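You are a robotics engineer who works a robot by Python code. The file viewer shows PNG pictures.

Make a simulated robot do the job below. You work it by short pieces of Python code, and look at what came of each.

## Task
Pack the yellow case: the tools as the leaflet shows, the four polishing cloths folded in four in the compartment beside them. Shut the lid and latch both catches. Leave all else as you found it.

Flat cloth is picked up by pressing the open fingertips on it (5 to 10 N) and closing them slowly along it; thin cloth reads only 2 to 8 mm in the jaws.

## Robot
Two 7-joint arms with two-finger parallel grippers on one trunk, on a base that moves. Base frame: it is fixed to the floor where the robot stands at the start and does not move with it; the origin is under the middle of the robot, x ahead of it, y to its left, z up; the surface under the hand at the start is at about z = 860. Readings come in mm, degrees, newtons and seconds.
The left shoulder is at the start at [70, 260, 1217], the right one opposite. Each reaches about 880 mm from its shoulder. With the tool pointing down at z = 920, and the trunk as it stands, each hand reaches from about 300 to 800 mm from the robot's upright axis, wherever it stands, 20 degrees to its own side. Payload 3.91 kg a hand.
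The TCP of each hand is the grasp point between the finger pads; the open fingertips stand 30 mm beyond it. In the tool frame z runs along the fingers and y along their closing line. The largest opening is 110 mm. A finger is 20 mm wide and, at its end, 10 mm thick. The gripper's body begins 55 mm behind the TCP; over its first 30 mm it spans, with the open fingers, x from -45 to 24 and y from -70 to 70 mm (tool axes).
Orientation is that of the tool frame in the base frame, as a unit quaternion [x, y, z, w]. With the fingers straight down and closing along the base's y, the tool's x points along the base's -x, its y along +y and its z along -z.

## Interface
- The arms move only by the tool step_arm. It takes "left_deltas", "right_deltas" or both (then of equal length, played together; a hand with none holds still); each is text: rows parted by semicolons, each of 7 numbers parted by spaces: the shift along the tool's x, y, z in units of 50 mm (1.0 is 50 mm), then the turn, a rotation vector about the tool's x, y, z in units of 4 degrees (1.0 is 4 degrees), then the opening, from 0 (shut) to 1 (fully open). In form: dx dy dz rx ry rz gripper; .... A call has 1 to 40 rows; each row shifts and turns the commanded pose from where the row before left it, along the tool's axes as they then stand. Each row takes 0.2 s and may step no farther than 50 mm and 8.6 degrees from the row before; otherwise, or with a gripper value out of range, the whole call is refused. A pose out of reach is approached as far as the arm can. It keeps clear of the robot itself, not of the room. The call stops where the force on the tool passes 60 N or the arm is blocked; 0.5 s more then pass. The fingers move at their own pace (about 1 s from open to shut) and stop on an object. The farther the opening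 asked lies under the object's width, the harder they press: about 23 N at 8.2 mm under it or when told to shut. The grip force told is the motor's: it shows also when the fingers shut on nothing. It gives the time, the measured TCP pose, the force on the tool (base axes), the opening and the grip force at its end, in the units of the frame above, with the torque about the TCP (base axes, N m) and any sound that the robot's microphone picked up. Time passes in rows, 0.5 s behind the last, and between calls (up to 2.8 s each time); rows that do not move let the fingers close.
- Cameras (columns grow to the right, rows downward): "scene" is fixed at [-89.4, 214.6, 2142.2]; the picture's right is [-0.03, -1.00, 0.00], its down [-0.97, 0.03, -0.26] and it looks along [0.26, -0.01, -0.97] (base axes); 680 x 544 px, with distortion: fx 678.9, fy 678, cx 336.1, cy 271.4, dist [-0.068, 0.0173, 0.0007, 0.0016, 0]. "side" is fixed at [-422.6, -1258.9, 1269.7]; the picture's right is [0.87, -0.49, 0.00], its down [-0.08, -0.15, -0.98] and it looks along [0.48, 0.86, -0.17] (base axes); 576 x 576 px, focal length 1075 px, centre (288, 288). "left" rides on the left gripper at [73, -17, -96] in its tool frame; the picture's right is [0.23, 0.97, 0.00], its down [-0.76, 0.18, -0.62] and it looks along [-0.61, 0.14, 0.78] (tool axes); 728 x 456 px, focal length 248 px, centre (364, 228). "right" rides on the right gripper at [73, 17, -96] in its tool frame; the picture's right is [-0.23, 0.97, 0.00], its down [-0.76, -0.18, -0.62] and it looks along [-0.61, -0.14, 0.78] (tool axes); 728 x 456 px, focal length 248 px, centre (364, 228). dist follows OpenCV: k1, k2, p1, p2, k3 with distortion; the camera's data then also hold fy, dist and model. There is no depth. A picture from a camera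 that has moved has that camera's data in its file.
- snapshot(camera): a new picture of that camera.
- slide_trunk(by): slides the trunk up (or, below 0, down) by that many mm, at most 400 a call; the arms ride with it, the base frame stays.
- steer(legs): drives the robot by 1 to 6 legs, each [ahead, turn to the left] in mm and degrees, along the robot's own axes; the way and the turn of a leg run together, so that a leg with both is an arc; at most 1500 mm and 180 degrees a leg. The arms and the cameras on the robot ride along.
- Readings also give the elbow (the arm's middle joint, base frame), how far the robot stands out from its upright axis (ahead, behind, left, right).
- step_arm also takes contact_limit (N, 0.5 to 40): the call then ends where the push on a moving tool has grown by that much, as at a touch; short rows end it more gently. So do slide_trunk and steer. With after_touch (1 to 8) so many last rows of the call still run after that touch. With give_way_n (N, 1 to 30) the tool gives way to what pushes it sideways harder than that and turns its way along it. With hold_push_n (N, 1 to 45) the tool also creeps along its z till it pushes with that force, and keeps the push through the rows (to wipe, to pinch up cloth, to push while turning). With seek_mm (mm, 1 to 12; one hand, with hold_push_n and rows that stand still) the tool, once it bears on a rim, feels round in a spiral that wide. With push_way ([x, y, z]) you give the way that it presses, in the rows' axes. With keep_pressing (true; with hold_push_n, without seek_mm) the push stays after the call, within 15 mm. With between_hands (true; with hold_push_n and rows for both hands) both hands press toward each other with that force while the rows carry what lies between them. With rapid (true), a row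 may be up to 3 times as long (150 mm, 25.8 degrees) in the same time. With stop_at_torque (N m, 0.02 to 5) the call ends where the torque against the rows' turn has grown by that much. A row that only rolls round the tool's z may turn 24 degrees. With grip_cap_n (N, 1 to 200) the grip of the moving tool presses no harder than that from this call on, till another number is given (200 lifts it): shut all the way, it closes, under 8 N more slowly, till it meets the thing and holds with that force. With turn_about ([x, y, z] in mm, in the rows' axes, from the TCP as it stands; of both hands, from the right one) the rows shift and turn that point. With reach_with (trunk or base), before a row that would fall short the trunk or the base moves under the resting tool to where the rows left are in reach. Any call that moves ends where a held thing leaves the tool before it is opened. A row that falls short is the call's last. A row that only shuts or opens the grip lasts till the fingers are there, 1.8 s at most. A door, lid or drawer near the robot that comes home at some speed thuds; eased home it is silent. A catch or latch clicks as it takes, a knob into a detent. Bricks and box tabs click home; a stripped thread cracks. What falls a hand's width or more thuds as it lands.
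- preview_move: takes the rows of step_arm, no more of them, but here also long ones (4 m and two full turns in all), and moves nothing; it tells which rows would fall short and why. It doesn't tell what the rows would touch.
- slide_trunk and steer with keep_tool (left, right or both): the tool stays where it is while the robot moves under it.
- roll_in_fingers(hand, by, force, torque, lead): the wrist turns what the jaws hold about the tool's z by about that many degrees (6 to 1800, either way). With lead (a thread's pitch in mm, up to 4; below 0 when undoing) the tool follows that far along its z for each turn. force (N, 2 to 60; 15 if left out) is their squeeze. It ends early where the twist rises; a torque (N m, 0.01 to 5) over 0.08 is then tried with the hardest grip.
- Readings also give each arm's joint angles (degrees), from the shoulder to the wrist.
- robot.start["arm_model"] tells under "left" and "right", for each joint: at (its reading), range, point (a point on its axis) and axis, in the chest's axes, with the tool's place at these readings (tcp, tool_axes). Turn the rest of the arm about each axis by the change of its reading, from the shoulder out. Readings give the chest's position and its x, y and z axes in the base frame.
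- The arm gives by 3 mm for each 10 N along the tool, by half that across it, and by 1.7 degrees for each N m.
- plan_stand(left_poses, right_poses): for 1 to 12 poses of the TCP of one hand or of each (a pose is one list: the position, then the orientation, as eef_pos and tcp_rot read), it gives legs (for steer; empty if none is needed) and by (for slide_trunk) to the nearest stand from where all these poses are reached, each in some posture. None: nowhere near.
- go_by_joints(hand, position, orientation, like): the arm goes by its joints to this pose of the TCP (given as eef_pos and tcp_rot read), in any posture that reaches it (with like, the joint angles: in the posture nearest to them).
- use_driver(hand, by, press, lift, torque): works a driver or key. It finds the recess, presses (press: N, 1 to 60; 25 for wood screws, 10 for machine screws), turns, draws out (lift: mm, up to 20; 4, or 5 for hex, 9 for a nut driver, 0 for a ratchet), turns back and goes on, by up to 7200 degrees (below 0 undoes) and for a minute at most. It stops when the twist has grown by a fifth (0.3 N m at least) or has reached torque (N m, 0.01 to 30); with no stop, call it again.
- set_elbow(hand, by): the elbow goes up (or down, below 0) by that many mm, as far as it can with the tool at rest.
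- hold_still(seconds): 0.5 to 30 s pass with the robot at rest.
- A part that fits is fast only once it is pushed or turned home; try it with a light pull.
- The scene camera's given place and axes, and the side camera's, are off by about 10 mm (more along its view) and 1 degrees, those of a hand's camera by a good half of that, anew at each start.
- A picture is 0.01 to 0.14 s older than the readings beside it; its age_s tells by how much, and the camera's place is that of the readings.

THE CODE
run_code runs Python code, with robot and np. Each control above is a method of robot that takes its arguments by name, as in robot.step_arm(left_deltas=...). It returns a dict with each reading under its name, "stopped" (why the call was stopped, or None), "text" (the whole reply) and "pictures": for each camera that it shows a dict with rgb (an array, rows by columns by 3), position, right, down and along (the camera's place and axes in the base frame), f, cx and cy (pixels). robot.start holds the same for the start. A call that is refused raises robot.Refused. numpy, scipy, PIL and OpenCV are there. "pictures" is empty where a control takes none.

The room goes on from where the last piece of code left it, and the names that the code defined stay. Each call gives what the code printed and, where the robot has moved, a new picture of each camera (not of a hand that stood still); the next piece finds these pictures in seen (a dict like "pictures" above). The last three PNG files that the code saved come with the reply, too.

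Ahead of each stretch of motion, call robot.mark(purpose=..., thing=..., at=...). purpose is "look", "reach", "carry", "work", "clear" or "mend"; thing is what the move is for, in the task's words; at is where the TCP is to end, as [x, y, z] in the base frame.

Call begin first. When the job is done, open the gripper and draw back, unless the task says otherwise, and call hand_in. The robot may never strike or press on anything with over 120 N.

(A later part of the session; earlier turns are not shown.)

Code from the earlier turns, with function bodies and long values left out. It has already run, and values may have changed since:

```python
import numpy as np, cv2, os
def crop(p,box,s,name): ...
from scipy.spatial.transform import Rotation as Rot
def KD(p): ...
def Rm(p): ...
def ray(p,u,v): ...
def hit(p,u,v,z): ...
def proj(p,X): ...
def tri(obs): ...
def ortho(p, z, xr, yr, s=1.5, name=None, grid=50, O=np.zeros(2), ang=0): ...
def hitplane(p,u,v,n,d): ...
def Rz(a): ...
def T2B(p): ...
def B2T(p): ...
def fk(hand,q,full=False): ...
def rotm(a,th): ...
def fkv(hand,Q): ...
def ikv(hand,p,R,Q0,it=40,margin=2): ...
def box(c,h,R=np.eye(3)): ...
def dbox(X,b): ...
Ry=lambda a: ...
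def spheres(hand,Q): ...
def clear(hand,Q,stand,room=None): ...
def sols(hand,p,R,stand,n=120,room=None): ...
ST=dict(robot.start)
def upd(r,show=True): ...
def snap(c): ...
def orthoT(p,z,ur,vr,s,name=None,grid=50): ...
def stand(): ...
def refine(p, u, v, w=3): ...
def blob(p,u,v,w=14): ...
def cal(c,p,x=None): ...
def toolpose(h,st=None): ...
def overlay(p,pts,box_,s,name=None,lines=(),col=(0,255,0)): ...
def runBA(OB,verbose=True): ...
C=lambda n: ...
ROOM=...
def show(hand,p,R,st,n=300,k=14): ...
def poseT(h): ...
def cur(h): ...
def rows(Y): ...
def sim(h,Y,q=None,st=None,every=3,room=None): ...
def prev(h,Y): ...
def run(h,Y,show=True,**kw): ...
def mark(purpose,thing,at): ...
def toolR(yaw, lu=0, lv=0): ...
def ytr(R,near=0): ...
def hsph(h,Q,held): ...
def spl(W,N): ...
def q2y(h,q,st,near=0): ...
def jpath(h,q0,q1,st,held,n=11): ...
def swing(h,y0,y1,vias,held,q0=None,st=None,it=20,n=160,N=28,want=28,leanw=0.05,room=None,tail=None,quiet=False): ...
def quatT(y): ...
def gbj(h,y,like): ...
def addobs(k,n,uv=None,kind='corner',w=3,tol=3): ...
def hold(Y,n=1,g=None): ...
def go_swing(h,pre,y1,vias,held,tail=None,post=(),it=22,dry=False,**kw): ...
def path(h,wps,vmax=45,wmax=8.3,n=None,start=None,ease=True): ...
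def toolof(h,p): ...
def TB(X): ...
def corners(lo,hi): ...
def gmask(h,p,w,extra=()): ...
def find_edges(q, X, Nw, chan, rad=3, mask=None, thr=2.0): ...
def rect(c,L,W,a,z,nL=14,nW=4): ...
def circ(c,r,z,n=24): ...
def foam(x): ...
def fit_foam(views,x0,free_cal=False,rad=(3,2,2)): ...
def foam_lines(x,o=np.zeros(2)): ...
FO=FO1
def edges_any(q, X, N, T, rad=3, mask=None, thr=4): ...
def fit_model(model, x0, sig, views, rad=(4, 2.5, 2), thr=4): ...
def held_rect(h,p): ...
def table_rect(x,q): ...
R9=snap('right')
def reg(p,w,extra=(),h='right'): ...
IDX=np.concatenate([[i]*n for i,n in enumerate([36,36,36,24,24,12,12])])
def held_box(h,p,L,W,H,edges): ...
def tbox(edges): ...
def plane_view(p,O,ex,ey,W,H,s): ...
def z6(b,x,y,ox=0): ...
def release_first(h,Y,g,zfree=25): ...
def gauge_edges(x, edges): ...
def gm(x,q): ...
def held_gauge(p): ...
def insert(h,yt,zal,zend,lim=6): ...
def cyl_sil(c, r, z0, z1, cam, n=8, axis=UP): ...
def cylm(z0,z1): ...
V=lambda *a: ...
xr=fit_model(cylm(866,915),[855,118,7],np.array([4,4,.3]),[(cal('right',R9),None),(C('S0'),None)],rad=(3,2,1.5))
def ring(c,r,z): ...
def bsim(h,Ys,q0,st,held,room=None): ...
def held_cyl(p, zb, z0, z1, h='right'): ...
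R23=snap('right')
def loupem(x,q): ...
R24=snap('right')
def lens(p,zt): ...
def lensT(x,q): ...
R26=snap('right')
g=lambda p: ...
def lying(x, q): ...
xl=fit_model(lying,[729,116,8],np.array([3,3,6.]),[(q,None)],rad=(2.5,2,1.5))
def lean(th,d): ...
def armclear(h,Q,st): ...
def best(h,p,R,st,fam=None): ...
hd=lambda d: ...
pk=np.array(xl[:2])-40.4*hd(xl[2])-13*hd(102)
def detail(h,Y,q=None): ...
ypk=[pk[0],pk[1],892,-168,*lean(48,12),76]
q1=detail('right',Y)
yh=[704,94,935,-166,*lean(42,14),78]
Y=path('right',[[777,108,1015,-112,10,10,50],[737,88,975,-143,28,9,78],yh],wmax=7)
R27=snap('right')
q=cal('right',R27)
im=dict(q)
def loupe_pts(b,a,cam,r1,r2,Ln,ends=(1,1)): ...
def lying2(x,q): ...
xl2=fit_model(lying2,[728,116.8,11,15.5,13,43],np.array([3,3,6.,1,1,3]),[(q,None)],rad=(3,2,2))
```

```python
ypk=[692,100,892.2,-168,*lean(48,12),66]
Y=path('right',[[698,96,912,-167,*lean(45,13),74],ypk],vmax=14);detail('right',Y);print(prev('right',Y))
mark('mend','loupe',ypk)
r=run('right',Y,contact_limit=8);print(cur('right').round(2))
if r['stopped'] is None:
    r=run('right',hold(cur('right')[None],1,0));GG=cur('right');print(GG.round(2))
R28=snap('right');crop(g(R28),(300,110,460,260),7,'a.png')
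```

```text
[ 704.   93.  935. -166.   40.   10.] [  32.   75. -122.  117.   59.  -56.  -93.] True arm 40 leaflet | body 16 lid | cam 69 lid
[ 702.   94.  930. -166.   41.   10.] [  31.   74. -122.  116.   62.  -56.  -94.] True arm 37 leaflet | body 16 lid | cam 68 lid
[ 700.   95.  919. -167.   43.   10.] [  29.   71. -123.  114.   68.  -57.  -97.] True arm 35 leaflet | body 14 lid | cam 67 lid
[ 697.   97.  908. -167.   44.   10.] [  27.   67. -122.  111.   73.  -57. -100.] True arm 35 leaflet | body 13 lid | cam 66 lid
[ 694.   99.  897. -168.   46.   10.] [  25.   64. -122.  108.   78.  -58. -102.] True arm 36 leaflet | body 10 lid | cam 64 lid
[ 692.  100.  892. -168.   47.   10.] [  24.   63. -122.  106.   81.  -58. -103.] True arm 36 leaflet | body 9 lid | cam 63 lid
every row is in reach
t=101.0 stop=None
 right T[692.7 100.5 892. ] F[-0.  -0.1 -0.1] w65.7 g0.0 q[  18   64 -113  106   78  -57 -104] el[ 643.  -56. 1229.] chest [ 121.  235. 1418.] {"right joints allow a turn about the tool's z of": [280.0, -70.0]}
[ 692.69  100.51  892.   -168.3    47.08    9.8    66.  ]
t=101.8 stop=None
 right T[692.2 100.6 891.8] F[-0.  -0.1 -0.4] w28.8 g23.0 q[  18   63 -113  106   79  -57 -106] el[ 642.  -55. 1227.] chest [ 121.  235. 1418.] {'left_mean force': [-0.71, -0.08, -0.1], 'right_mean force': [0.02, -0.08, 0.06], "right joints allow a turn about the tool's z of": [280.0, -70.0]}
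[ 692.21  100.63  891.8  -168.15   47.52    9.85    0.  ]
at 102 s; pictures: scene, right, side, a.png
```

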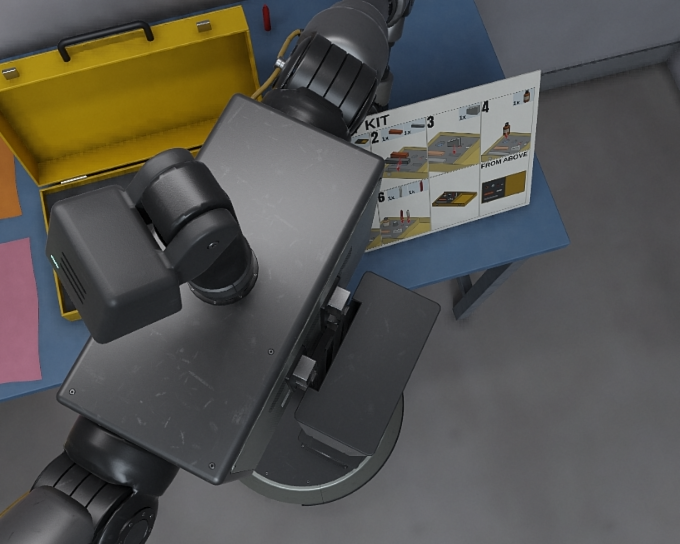

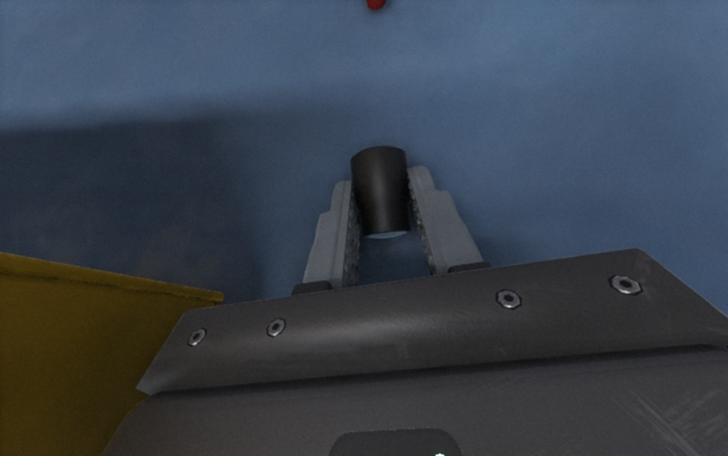

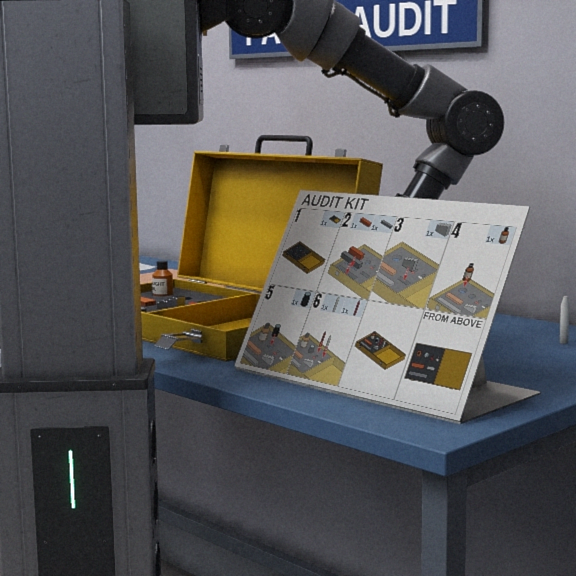

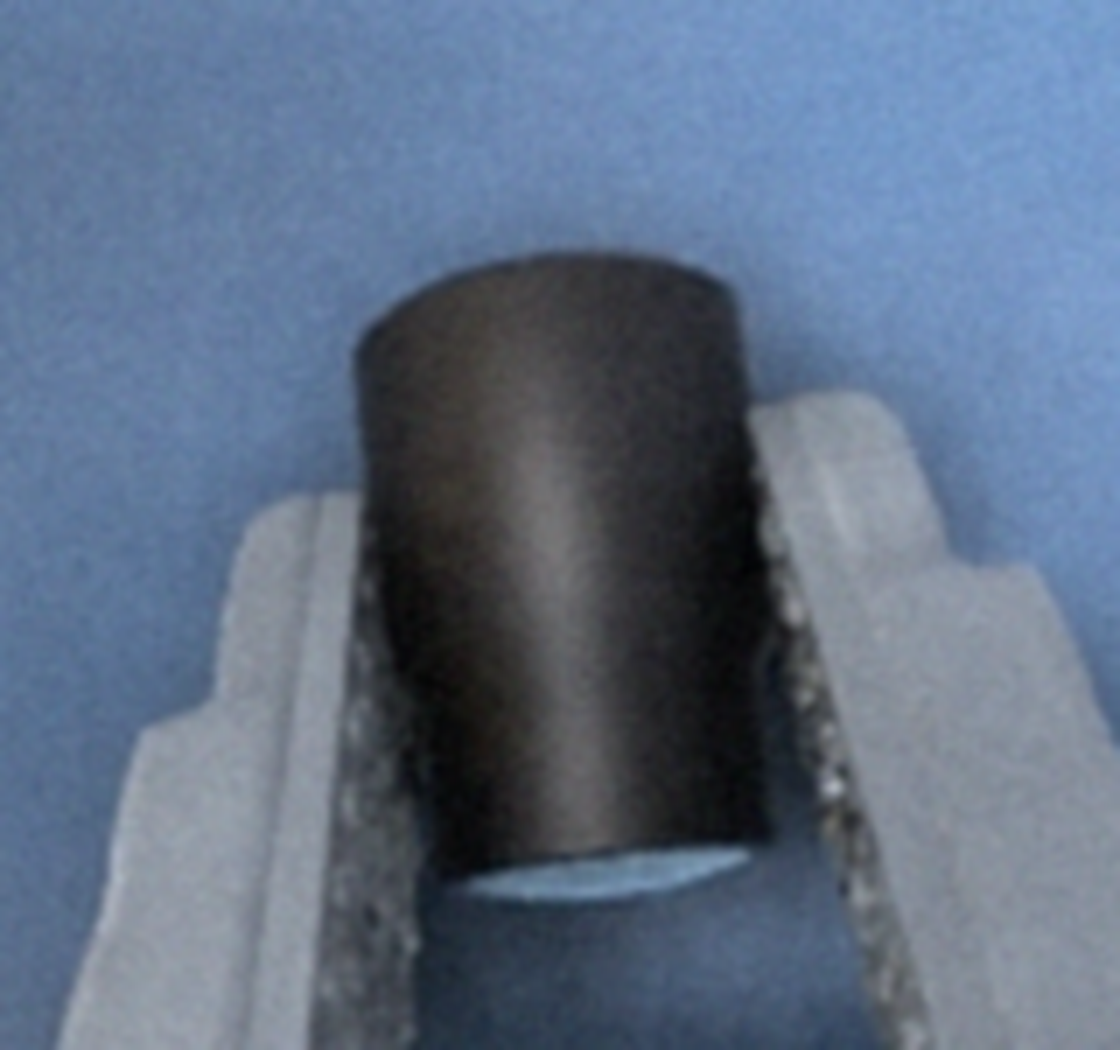

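```python
def held_loupe(p):
    t,R=toolof('right',p)
    def model(x,q):
        a=Rot.from_euler('xy',[x[4],x[3]],degrees=True).apply([0,0,1.])
        X,T=loupe_pts(x[:3],a,R.T@(q['position']-t),15.05,12.6,43.4);k=np.r_[0:6,12:30];return t+X[k]@R.T,T[k]@R.T
    return model
Rg=toolR(*GG[3:6]);b0=Rg.T@(np.array([730.5,108,876.4])-GG[:3]);print(b0.round(1))
xh=fit_model(held_loupe(R28),[b0[0],0,b0[2],41.5,0],np.array([2,1,2,1.,3]),[(cal('right',R28),None)],rad=(3,2,2))
im=cal('right',R28);im['rgb']=g(R28);overlay(im,held_loupe(R28)(xh,im)[0],(300,110,460,260),6,'a.png')
print('base in table',(GG[:3]+Rg@xh[:3]).round(1))
```

```text
[14.3  0.6 39.4]
fit [14.22  0.17 37.82 43.78 -2.34] sd [0.54 0.17 0.83 1.38 0.33] rms 1.56 [24]
base in table [729.2 108.2 877.4]
at 102 s; pictures: a.png
```

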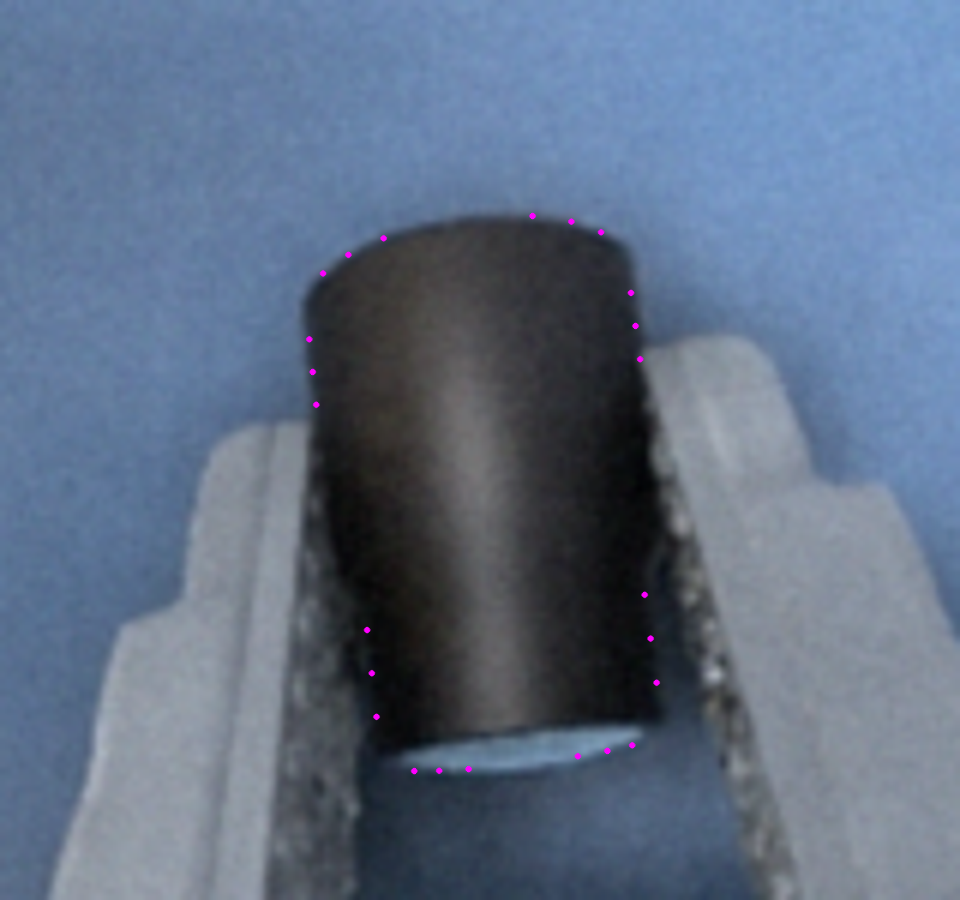

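```python
BASE=np.array([14,0.2,38.5]);d=44
Rp=toolR(d,*lean(40,d));pt=np.array([513.5,515.04,892.6])-Rp@BASE;print(pt.round(1))
yh=[pt[0],pt[1],pt[2]+12,d,*lean(40,d),0]
LH=[(0,24,15,18),(0,-24,15,18),(7,0,30,22)]
Y=go_swing('right',[[700,95,925,-166,*lean(43,14),0],[738,88,980,-145,27,9,0]],yh,[[812,190,1120,2,20],[690,400,1290,-3,24],[520,470,1180,0,14],[495,495,1020,18,24]],LH,tail=[pt[0],pt[1],pt[2]-8,d,*lean(40,d),0],leanw=0.02,it=28,N=32)
detail('right',Y)
```

```text
[503.6 505.2 931.1]
cost 55.8 margin 0 room 21 body 20 maxdq 26 [  74.   -1. -136.  102.  -70.  -62. -148.]
[[ 738.   88.  980. -145.   27.    9.    0.]
 [ 849.  127. 1180. -107.   29.   22.    0.]
 [ 737.  319. 1284.  -68.  -16.   26.    0.]
 [ 527.  627. 1182.   -5.   -2.   28.    0.]
 [ 501.  490. 1052.   26.   13.   21.    0.]
 [ 504.  505.  943.   44.   29.   28.    0.]]
35 rows; margin 0.0 clear [-5, 9, 15, 20, 25, 30, 34, 39, 46, 65, 78, 84, 84, 86, 91, 85, 62, 49, 39, 34, 30, 36, 44, 52, 68, 81, 87, 86, 84, 84, 83, 74, 53, 32, -2, -18] every row is in reach
[ 692.  101.  892. -168.   48.   10.] [  18.   63. -113.  106.   79.  -57. -106.] True arm 34 leaflet | body 8 lid | cam 63 lid
[ 697.   97.  913. -167.   44.   10.] [  21.   69. -114.  112.   70.  -56. -101.] True arm 32 leaflet | body 13 lid | cam 66 lid
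[ 708.   92.  942. -162.   37.   10.] [  30.   80. -114.  119.   42.  -54.  -87.] True arm 57 lid | body 17 lid | cam 66 lid
[ 719.   90.  955. -156.   31.   10.] [  38.   87. -110.  120.   16.  -50.  -77.] True arm 59 lid | body 21 lid | cam 66 lid
[ 731.   88.  970. -149.   28.    9.] [  43.   90. -107.  120.   -1.  -45.  -75.] True arm 60 lid | body 24 lid | cam 66 lid
[ 750.   89.  999. -140.   27.    9.] [  47.   94. -103.  121.  -12.  -41.  -79.] True arm 60 lid | body 28 lid | cam 65 lid
[ 775.   93. 1036. -133.   27.   12.] [ 51.  98. -97. 121. -20. -35. -84.] True arm 61 lid | body 32 lid | cam 71 lid
[ 798.   99. 1073. -127.   28.   14.] [ 54. 101. -92. 121. -26. -30. -88.] True arm 72 lid | body 37 lid | cam 91 lid
[ 820.  106. 1111. -121.   28.   17.] [ 57. 103. -86. 120. -32. -24. -93.] True arm 93 lid | body 50 lid | cam 120 lid
[ 840.  116. 1150. -114.   29.   20.] [ 59. 104. -80. 118. -37. -18. -98.] True arm 121 lid | body 71 lid | cam 125 wall
[ 849.  130. 1185. -106.   29.   22.] [  61.  104.  -73.  118.  -44.  -15. -104.] True arm 141 wall | body 84 wall | cam 126 wall
[ 841.  152. 1213.  -98.   24.   23.] [  62.  102.  -64.  118.  -56.   -9. -106.] True arm 139 wall | body 87 wall | cam 133 wall
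[ 828.  176. 1233.  -93.   16.   24.] [  64.   97.  -56.  115.  -68.   -1. -107.] True arm 135 wall | body 91 wall | cam 138 wall
[ 814.  200. 1248.  -88.    8.   24.] [  66.   91.  -51.  112.  -79.    6. -109.] True arm 132 wall | body 94 wall | cam 143 wall
[ 797.  225. 1262.  -84.    0.   25.] [ 100.   86.  -81.  109.  -84.   13. -111.] True arm 127 wall | body 100 wall | cam 149 wall
[ 778.  254. 1273.  -79.   -7.   25.] [ 112.   81.  -95.  106.  -82.   21. -112.] True arm 121 wall | body 107 wall | cam 159 wall
[ 755.  290. 1282.  -73.  -14.   25.] [ 111.   77.  -95.  105.  -80.   27. -112.] True arm 123 wall | body 120 wall | cam 176 wall
[ 732.  327. 1284.  -66.  -16.   26.] [ 110.   73.  -95.  108.  -76.   28. -112.] True arm 140 wall | body 133 hook1 | cam 194 handle
[ 709.  365. 1281.  -59.  -16.   26.] [ 108.   69.  -94.  111.  -71.   24. -111.] True arm 161 handle | body 112 handle | cam 187 handle
[ 686.  403. 1276.  -53.  -15.   27.] [ 107.   64.  -94.  114.  -67.   20. -110.] True arm 151 handle | body 98 handle | cam 181 handle
[ 662.  440. 1269.  -48.  -14.   27.] [ 105.   59.  -94.  115.  -64.   16. -110.] True arm 142 handle | body 89 handle | cam 175 handle
[ 639.  477. 1260.  -42.  -13.   27.] [ 104.   52.  -95.  115.  -62.   11. -111.] True arm 134 handle | body 82 handle | cam 172 handle
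[ 616.  514. 1250.  -36.  -11.   27.] [ 102.   46.  -95.  114.  -60.    6. -113.] True arm 126 handle | body 78 handle | cam 174 handle
[ 592.  550. 1238.  -30.   -9.   28.] [ 101.   39.  -96.  112.  -59.    1. -116.] True arm 122 handle | body 77 handle | cam 180 hook2
[ 568.  584. 1224.  -23.   -7.   28.] [ 100.   32.  -97.  109.  -59.   -3. -120.] True arm 124 handle | body 83 hook2 | cam 183 hook2
[ 547.  611. 1207.  -15.   -5.   28.] [  99.   26.  -99.  107.  -58.   -7. -126.] True arm 125 hook2 | body 81 hook2 | cam 190 hook2
[ 531.  626. 1190.   -8.   -3.   28.] [  98.   22. -101.  105.  -57.  -11. -131.] True arm 124 hook2 | body 83 lid | cam 196 hook2
[ 522.  621. 1170.   -1.   -0.   28.] [  98.   20. -104.  107.  -58.  -16. -135.] True arm 122 hook2 | body 79 lid | cam 198 hook2
[ 514.  590. 1146.    6.    2.   26.] [  97.   20. -107.  113.  -59.  -21. -137.] True arm 121 hook2 | body 77 lid | cam 198 lid
[ 508.  553. 1121.   12.    5.   24.] [  96.   19. -110.  119.  -62.  -27. -137.] True arm 121 lid | body 75 lid | cam 200 lid
[ 504.  518. 1094.   18.    8.   22.] [  95.   18. -115.  124.  -65.  -33. -136.] True arm 121 lid | body 73 lid | cam 201 lid
[ 501.  493. 1062.   24.   12.   21.] [  92.   14. -119.  126.  -68.  -39. -136.] True arm 124 lid | body 69 lid | cam 195 case
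[ 501.  491. 1029.   30.   16.   21.] [  88.   10. -124.  122.  -71.  -45. -138.] True arm 126 handle | body 65 lid | cam 153 case
[501. 493. 995.  36.  21.  23.] [  83.    5. -128.  117.  -73.  -52. -139.] True arm 108 handle | body 61 lid | cam 107 case
[503. 499. 960.  42.  26.  26.] [  78.    0. -133.  110.  -75.  -58. -140.] True arm 90 handle | body 59 lid | cam 59 case
[504. 505. 943.  44.  29.  28.] [  76.   -2. -136.  105.  -75.  -61. -142.] True arm 86 handle | body 57 case | cam 35 case
at 102 s; pictures: scene, side
```

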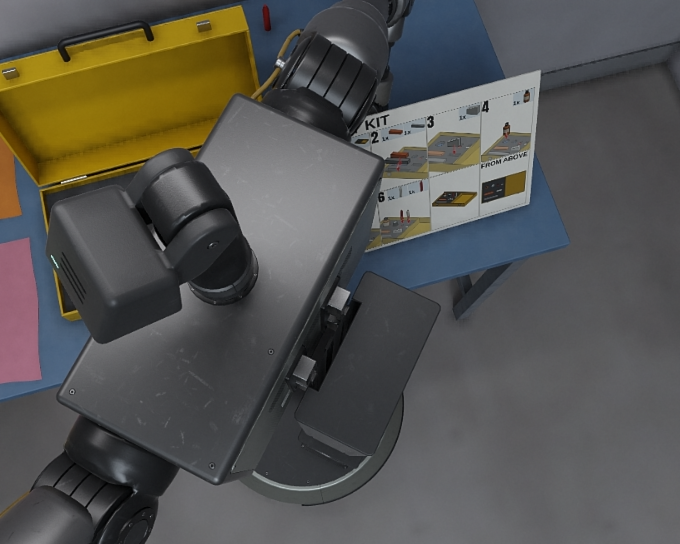

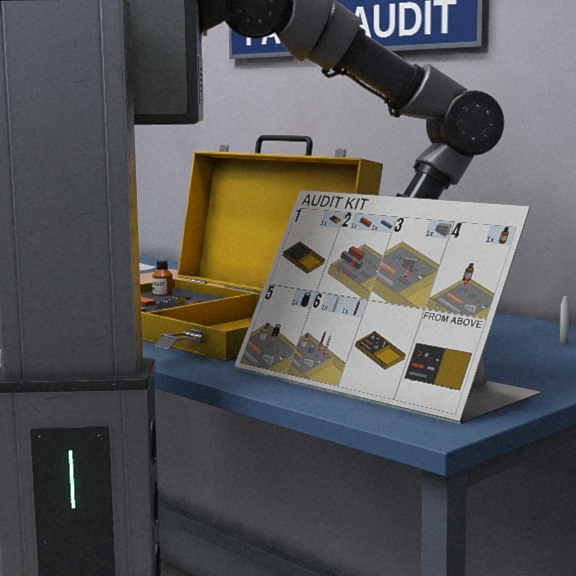

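```python
def chk(h,Y,held):
    mg,dr,db,QQ=bsim(h,Y[None],ST[h+'_joint angles'],stand(),held)
    print(len(Y)-1,'rows; margin',mg[0].round().astype(int).tolist(),'\nclear',dr[0].round().astype(int).tolist(),'\nmaxdq',np.abs(np.diff(QQ[0],axis=0)).max(1).round().astype(int).tolist(),QQ[0,-1].round(),prev(h,Y))
Y=path('right',[[700,95,925,-166,*lean(43,14),0],[738,88,980,-145,27,9,0],[812,165,1090,-112,8,22,0],[800,300,1200,-82,-3,30,0],[680,410,1288,-50,-5,31,0],[540,480,1205,-12,2,27,0],[497,496,1030,30,18,26,0],yh],wmax=7.8)
chk('right',Y,LH)
```

```text
33 rows; margin [5, 13, 25, 24, 23, 24, 26, 29, 32, 35, 35, 28, 23, 18, 14, 10, 7, 5, 4, 4, 3, 1, 0, 0, 0, 0, 0, 0, 0, 0, 0, 0, 1, 3] 
clear [-5, 9, 15, 20, 24, 28, 28, 27, 27, 25, 25, 37, 55, 62, 65, 49, 39, 39, 45, 45, 52, 66, 72, 82, 89, 92, 89, 89, 88, 71, 46, 28, -1, -18] 
maxdq [9, 26, 22, 18, 16, 12, 10, 9, 7, 6, 6, 5, 5, 5, 4, 4, 5, 5, 4, 5, 6, 6, 6, 5, 5, 6, 6, 6, 6, 5, 6, 7, 4] [  70.    3. -126.  105.  -81.  -65. -148.] every row is in reach
at 102 s; pictures: scene, side
```

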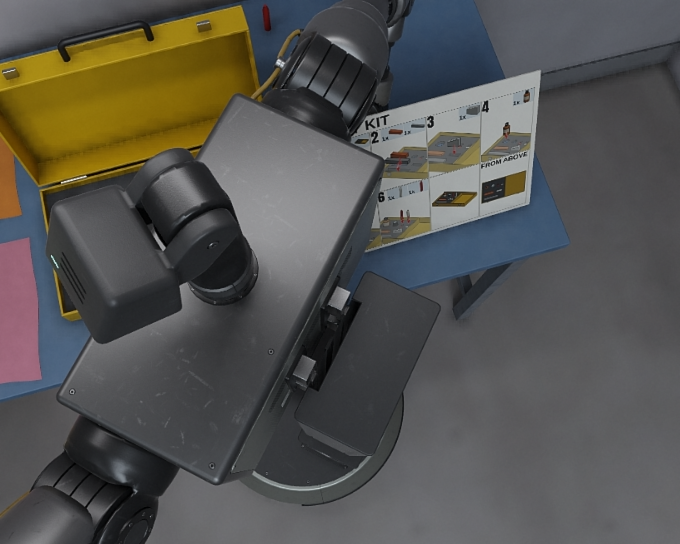

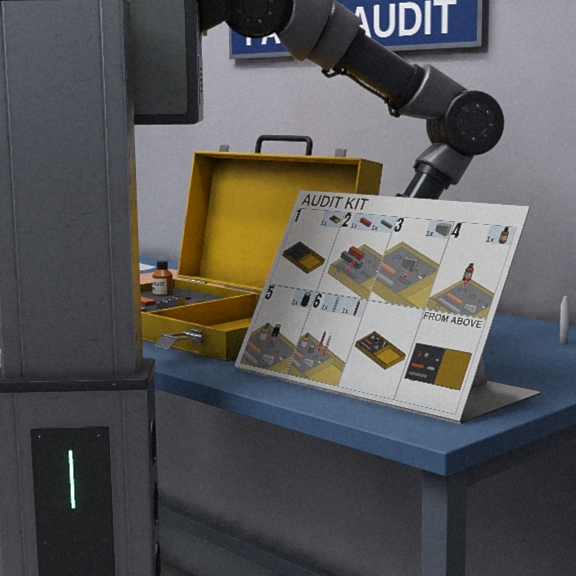

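```python
Y=np.vstack([Y[0]]+[np.vstack([(a+b)/2,b]) for a,b in zip(Y[:5],Y[1:6])]+[Y[6:]]);print(len(Y))
mark('carry','loupe',pt)
r=run('right',Y);R29=snap('right');print(cur('right').round(2));q=cal('right',R29)
xh2=fit_model(held_loupe(R29),xh,np.array([2,1,2,2.,3]),[(q,None)],rad=(3,2,2))
im=dict(q);im['rgb']=g(R29);overlay(im,held_loupe(R29)(xh2,im)[0],(240,40,520,270),4.5,'a.png',foam_lines(FO))
```

```text
39
t=109.9 stop=None
 right T[501.9 504.  943.5] F[-0.5 -0.1 -0.5] w28.8 g23.0 q[  76   -2 -136  106  -76  -61 -141] el[ 571.  415. 1302.] chest [ 121.  235. 1417.] {"right joints allow a turn about the tool's z of": [320.0, -30.0]}
[501.95 504.04 943.5   44.31  28.52  27.95   0.  ]
fit [15.81  0.47 35.39 47.36 -2.31] sd [0.42 0.1  0.67 1.03 0.33] rms 1.84 [24]
at 110 s; pictures: scene, right, side, a.png
```

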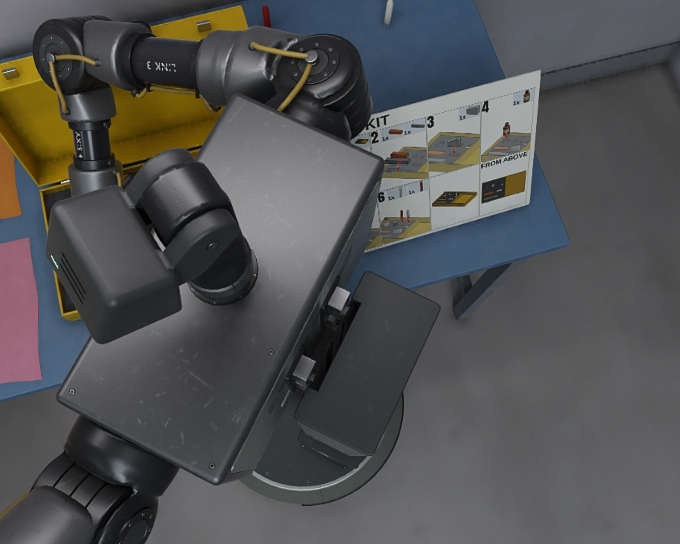

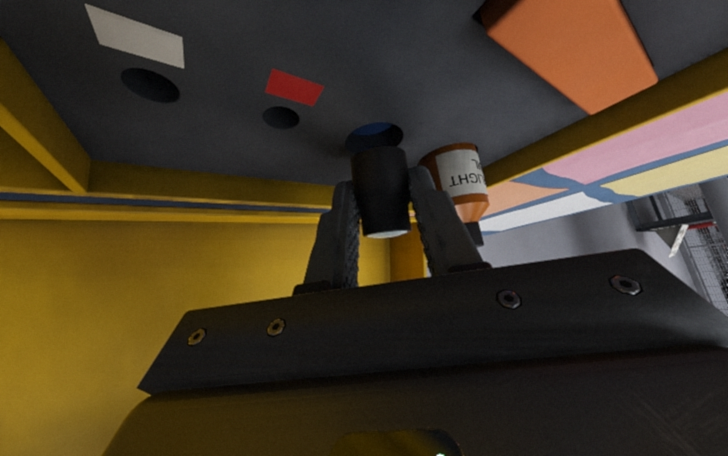

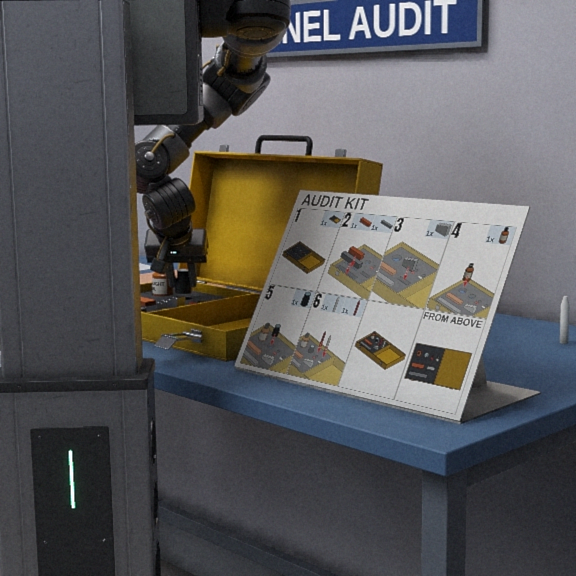

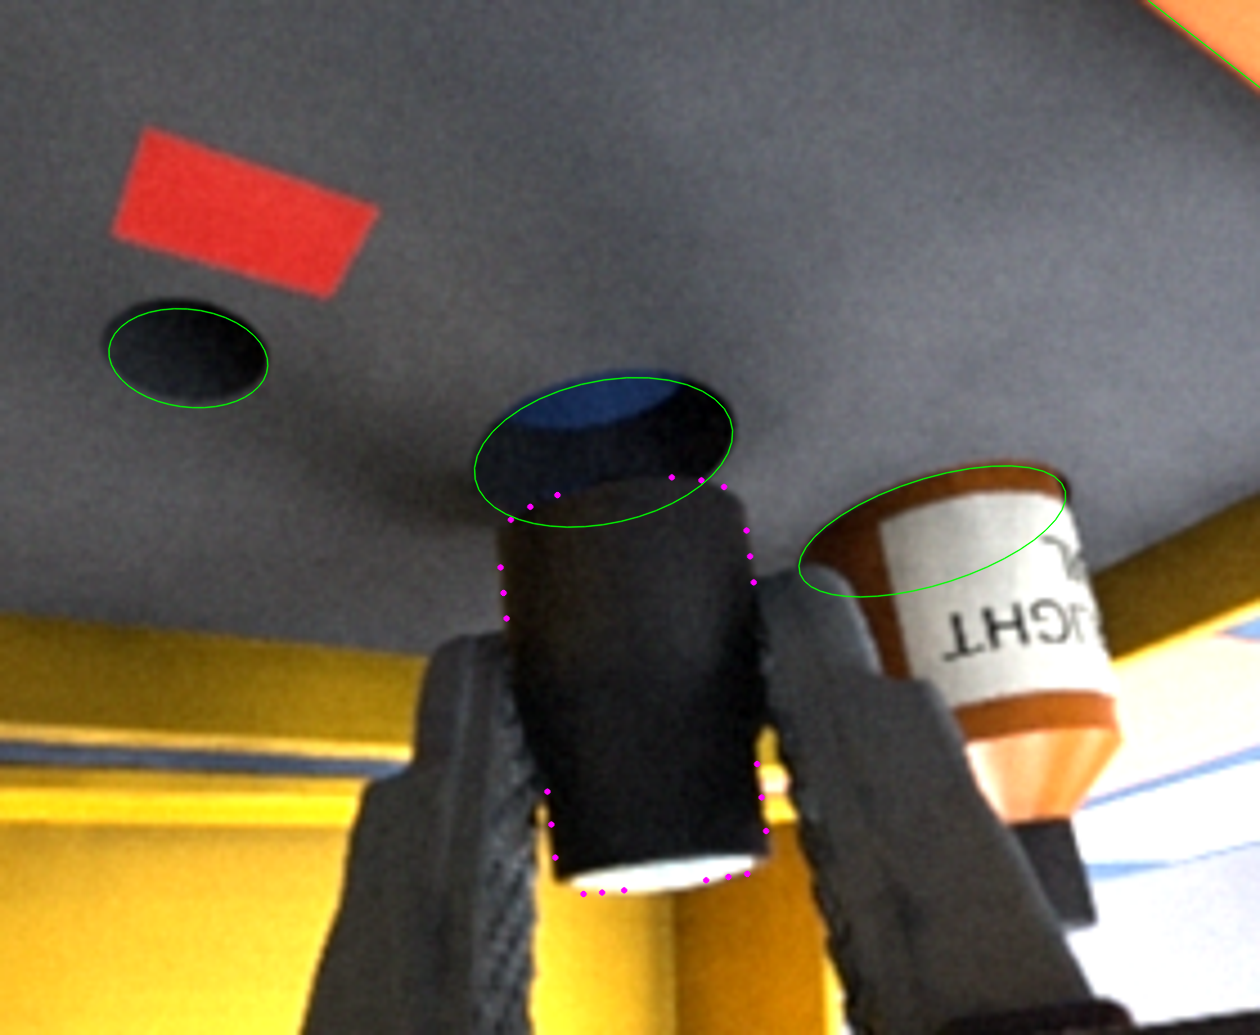

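```python
r=insert('right',[503.3,504.8,0,d,*lean(40,d),0],938,919,lim=5)
R30=snap('right');crop(g(R30),(240,60,520,290),4.5,'a.png')
```

```text
t=111.3 stop=stopped in row 4 (right hand): the force on the tool changed by as much as was asked; the commanded pose now lies on the row's line, as far along as the tool got
 right T[504.  505.  932.9] F[-0.4  0.1 -0.4] w28.8 g23.4 q[  75   -2 -136  104  -72  -61 -144] el[ 572.  413. 1297.] chest [ 121.  235. 1417.] {"right joints allow a turn about the tool's z of": [360.0, -30.0], 'stopped in row 4 (right hand)': "the force on the tool changed by as much as was asked; the commanded pose now lies on the row's line, as far along as the tool got"}
[504.03 504.96 932.9   43.77  28.73  27.6    0.  ]
at 111 s; pictures: scene, right, side, a.png
```

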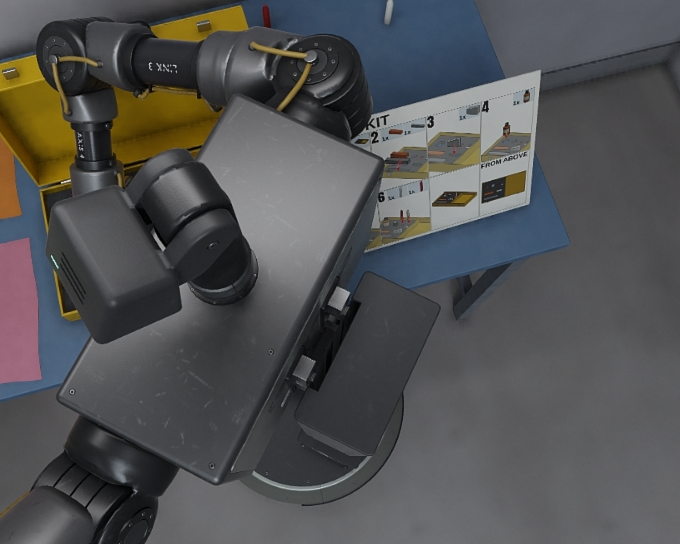

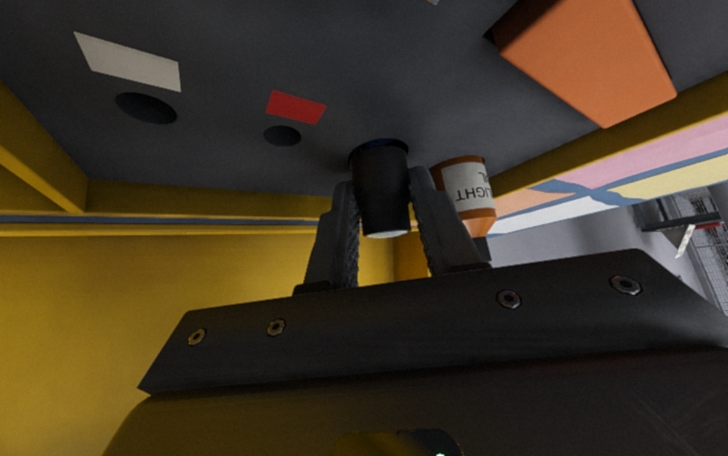

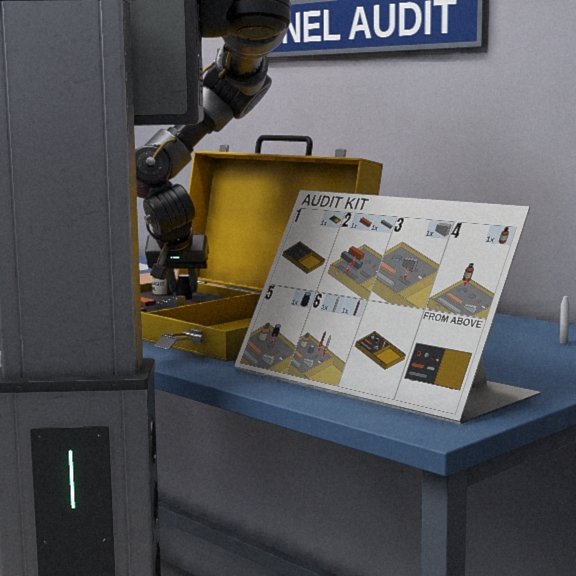

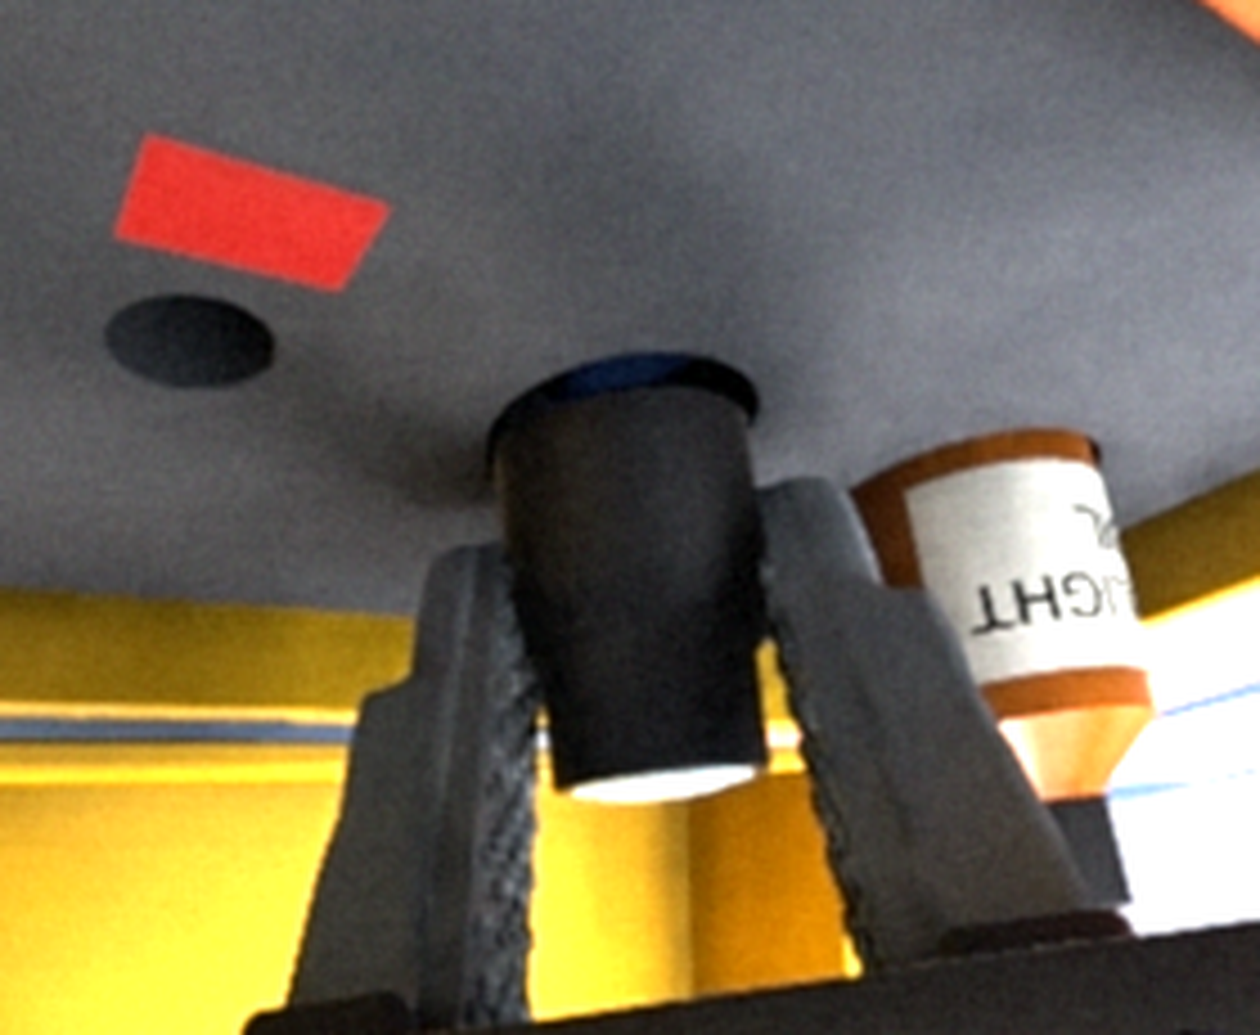

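```python
mark('mend','loupe',[501.9,502.9,922])
r=run('right',path('right',[[501.8,503.0,934,d,*lean(40,d),0]],n=1));y=cur('right');print(y.round(2))
y2=y.copy();y2[2]=919
r=run('right',path('right',[y2],vmax=4,ease=False),contact_limit=5);print(cur('right').round(2))
R30=snap('right');crop(g(R30),(240,60,520,290),4.5,'a.png')
```

```text
t=111.9 stop=None
 right T[501.5 502.8 934.5] F[-0.2 -0.  -0.4] w28.8 g22.7 q[  75   -2 -136  104  -74  -61 -142] el[ 570.  413. 1296.] chest [ 121.  236. 1417.] {"right joints allow a turn about the tool's z of": [330.0, -30.0]}
[501.54 502.8  934.5   43.77  28.7   27.71   0.  ]
t=113.5 stop=stopped in row 4 (right hand): the force on the tool changed by as much as was asked; the commanded pose now lies on the row's line, as far along as the tool got
 right T[502.1 503.6 921.5] F[1.1 2.1 1. ] w28.8 g22.9 q[  74   -2 -137  102  -70  -62 -146] el[ 568.  412. 1288.] chest [ 121.  236. 1417.] {"right joints allow a turn about the tool's z of": [360.0, -30.0], 'stopped in row 4 (right hand)': "the force on the tool changed by as much as was asked; the commanded pose now lies on the row's line, as far along as the tool got"}
[502.14 503.58 921.5   43.77  28.91  27.76   0.  ]
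at 113 s; pictures: scene, right, side, a.png
```

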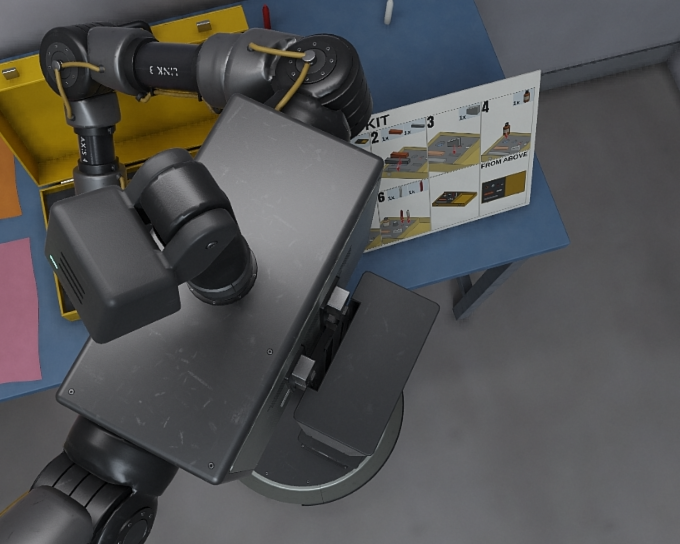

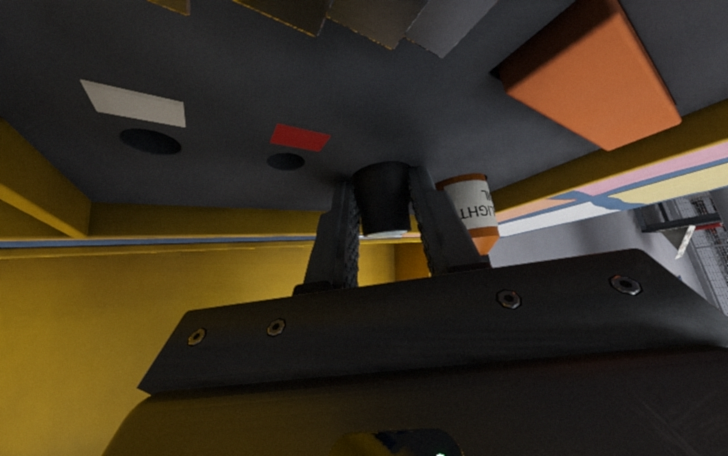

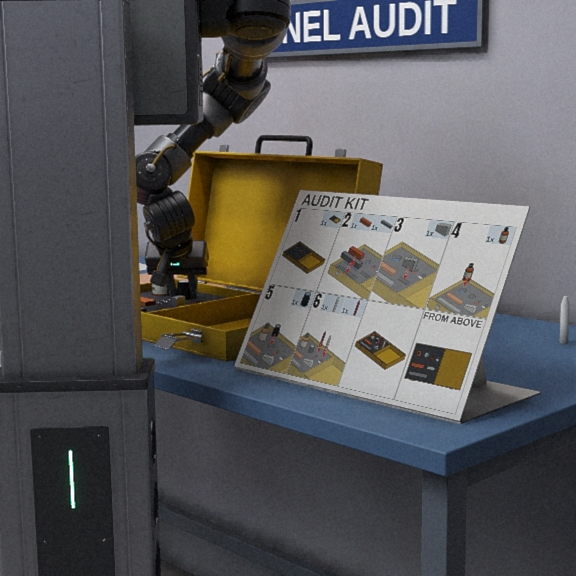

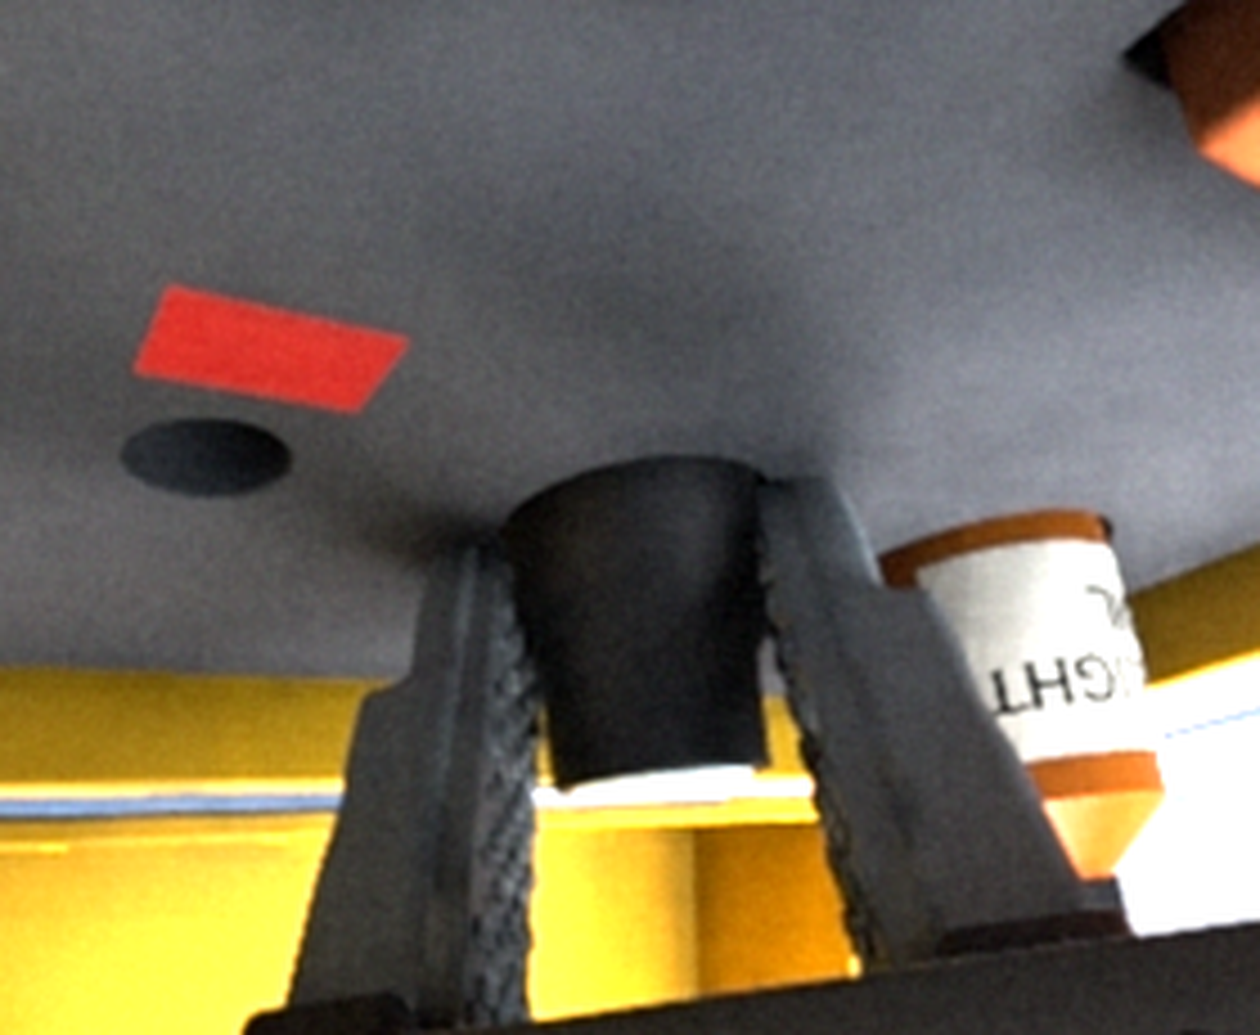

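```python
FILLED=IDX<=4
ROOM['loupe_in']=box([513.5,515,900],[15,15,22]);ROOM['white']=box([812,-139,901],[7,7,40]);RD=ROOM.pop('red')
xr=fit_model(cylm(868,915),xr,np.array([3,3,.5]),[(cal('right',p),None) for p in(R23,R24,R26,R9)],rad=(3,2,1.5))
yh=[xr[0]-1,xr[1]+2,985,-88.6,0,0,34]
Y=path('right',[[498,499,960,42,26,26,42],[497,496,1040,28,17,24,42],[540,480,1200,-5,2,24,40],[680,410,1285,-38,-5,26,38],[812,290,1190,-65,-3,22,36],[852,170,1050,-83,0,8,34],yh],wmax=7.8)
chk('right',Y,[(0,28,15,18),(0,-28,15,18)])
```

```text
fit [856.67 117.57   6.79] sd [0.09 0.06 0.03] rms 0.51 [16, 16, 16, 4]
25 rows; margin [14, 9, 7, 8, 10, 11, 12, 10, 10, 10, 11, 13, 17, 19, 17, 16, 16, 16, 17, 18, 20, 22, 24, 27, 30, 30] 
clear [-20, -3, 22, 43, 72, 86, 88, 87, 90, 86, 77, 68, 57, 50, 46, 36, 38, 53, 67, 63, 52, 44, 38, 35, 33, 33] 
maxdq [5, 8, 5, 5, 5, 6, 7, 7, 6, 6, 7, 7, 6, 4, 4, 4, 4, 4, 3, 3, 3, 4, 4, 5, 3] [  86.   74. -124.   81.  -53.    4. -123.] every row is in reach
at 113 s; pictures: scene, side
```

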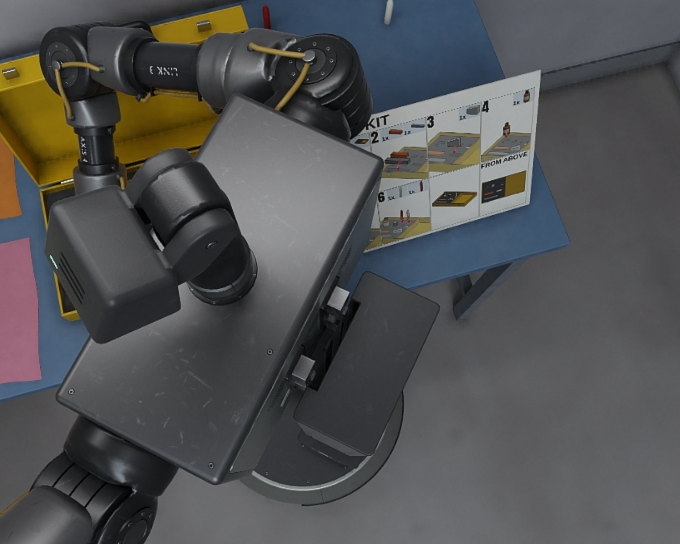

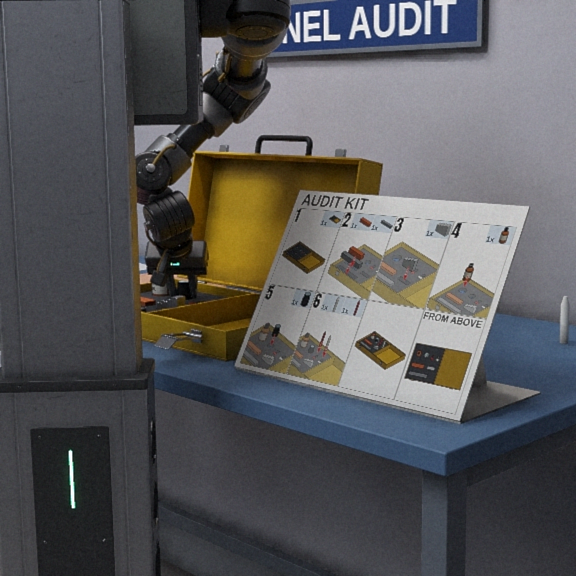

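```python
mark('clear','loupe',cur('right'))
r=run('right',hold(cur('right')[None],1,42));R31=snap('right');q=cal('right',R31)
im=dict(q);im['rgb']=g(R31);overlay(im,[],(280,110,500,280),5,'a.png',[ring([513.5,515],12.6,z) for z in(877.6+43.4,)]+[ring([513.5,515],16.9,892.6)])
```

```text
t=114.0 stop=None
 right T[501.1 502.9 921.5] F[-1.2  1.1  1.5] w41.7 g0.0 q[  73   -2 -137  102  -71  -62 -145] el[ 568.  412. 1288.] chest [ 120.  236. 1417.] {'left_mean force': [-0.44, -0.6, -0.11], 'right_mean force': [-0.47, 1.41, 1.21], "right joints allow a turn about the tool's z of": [360.0, -30.0]}
at 114 s; pictures: scene, right, side, a.png
```

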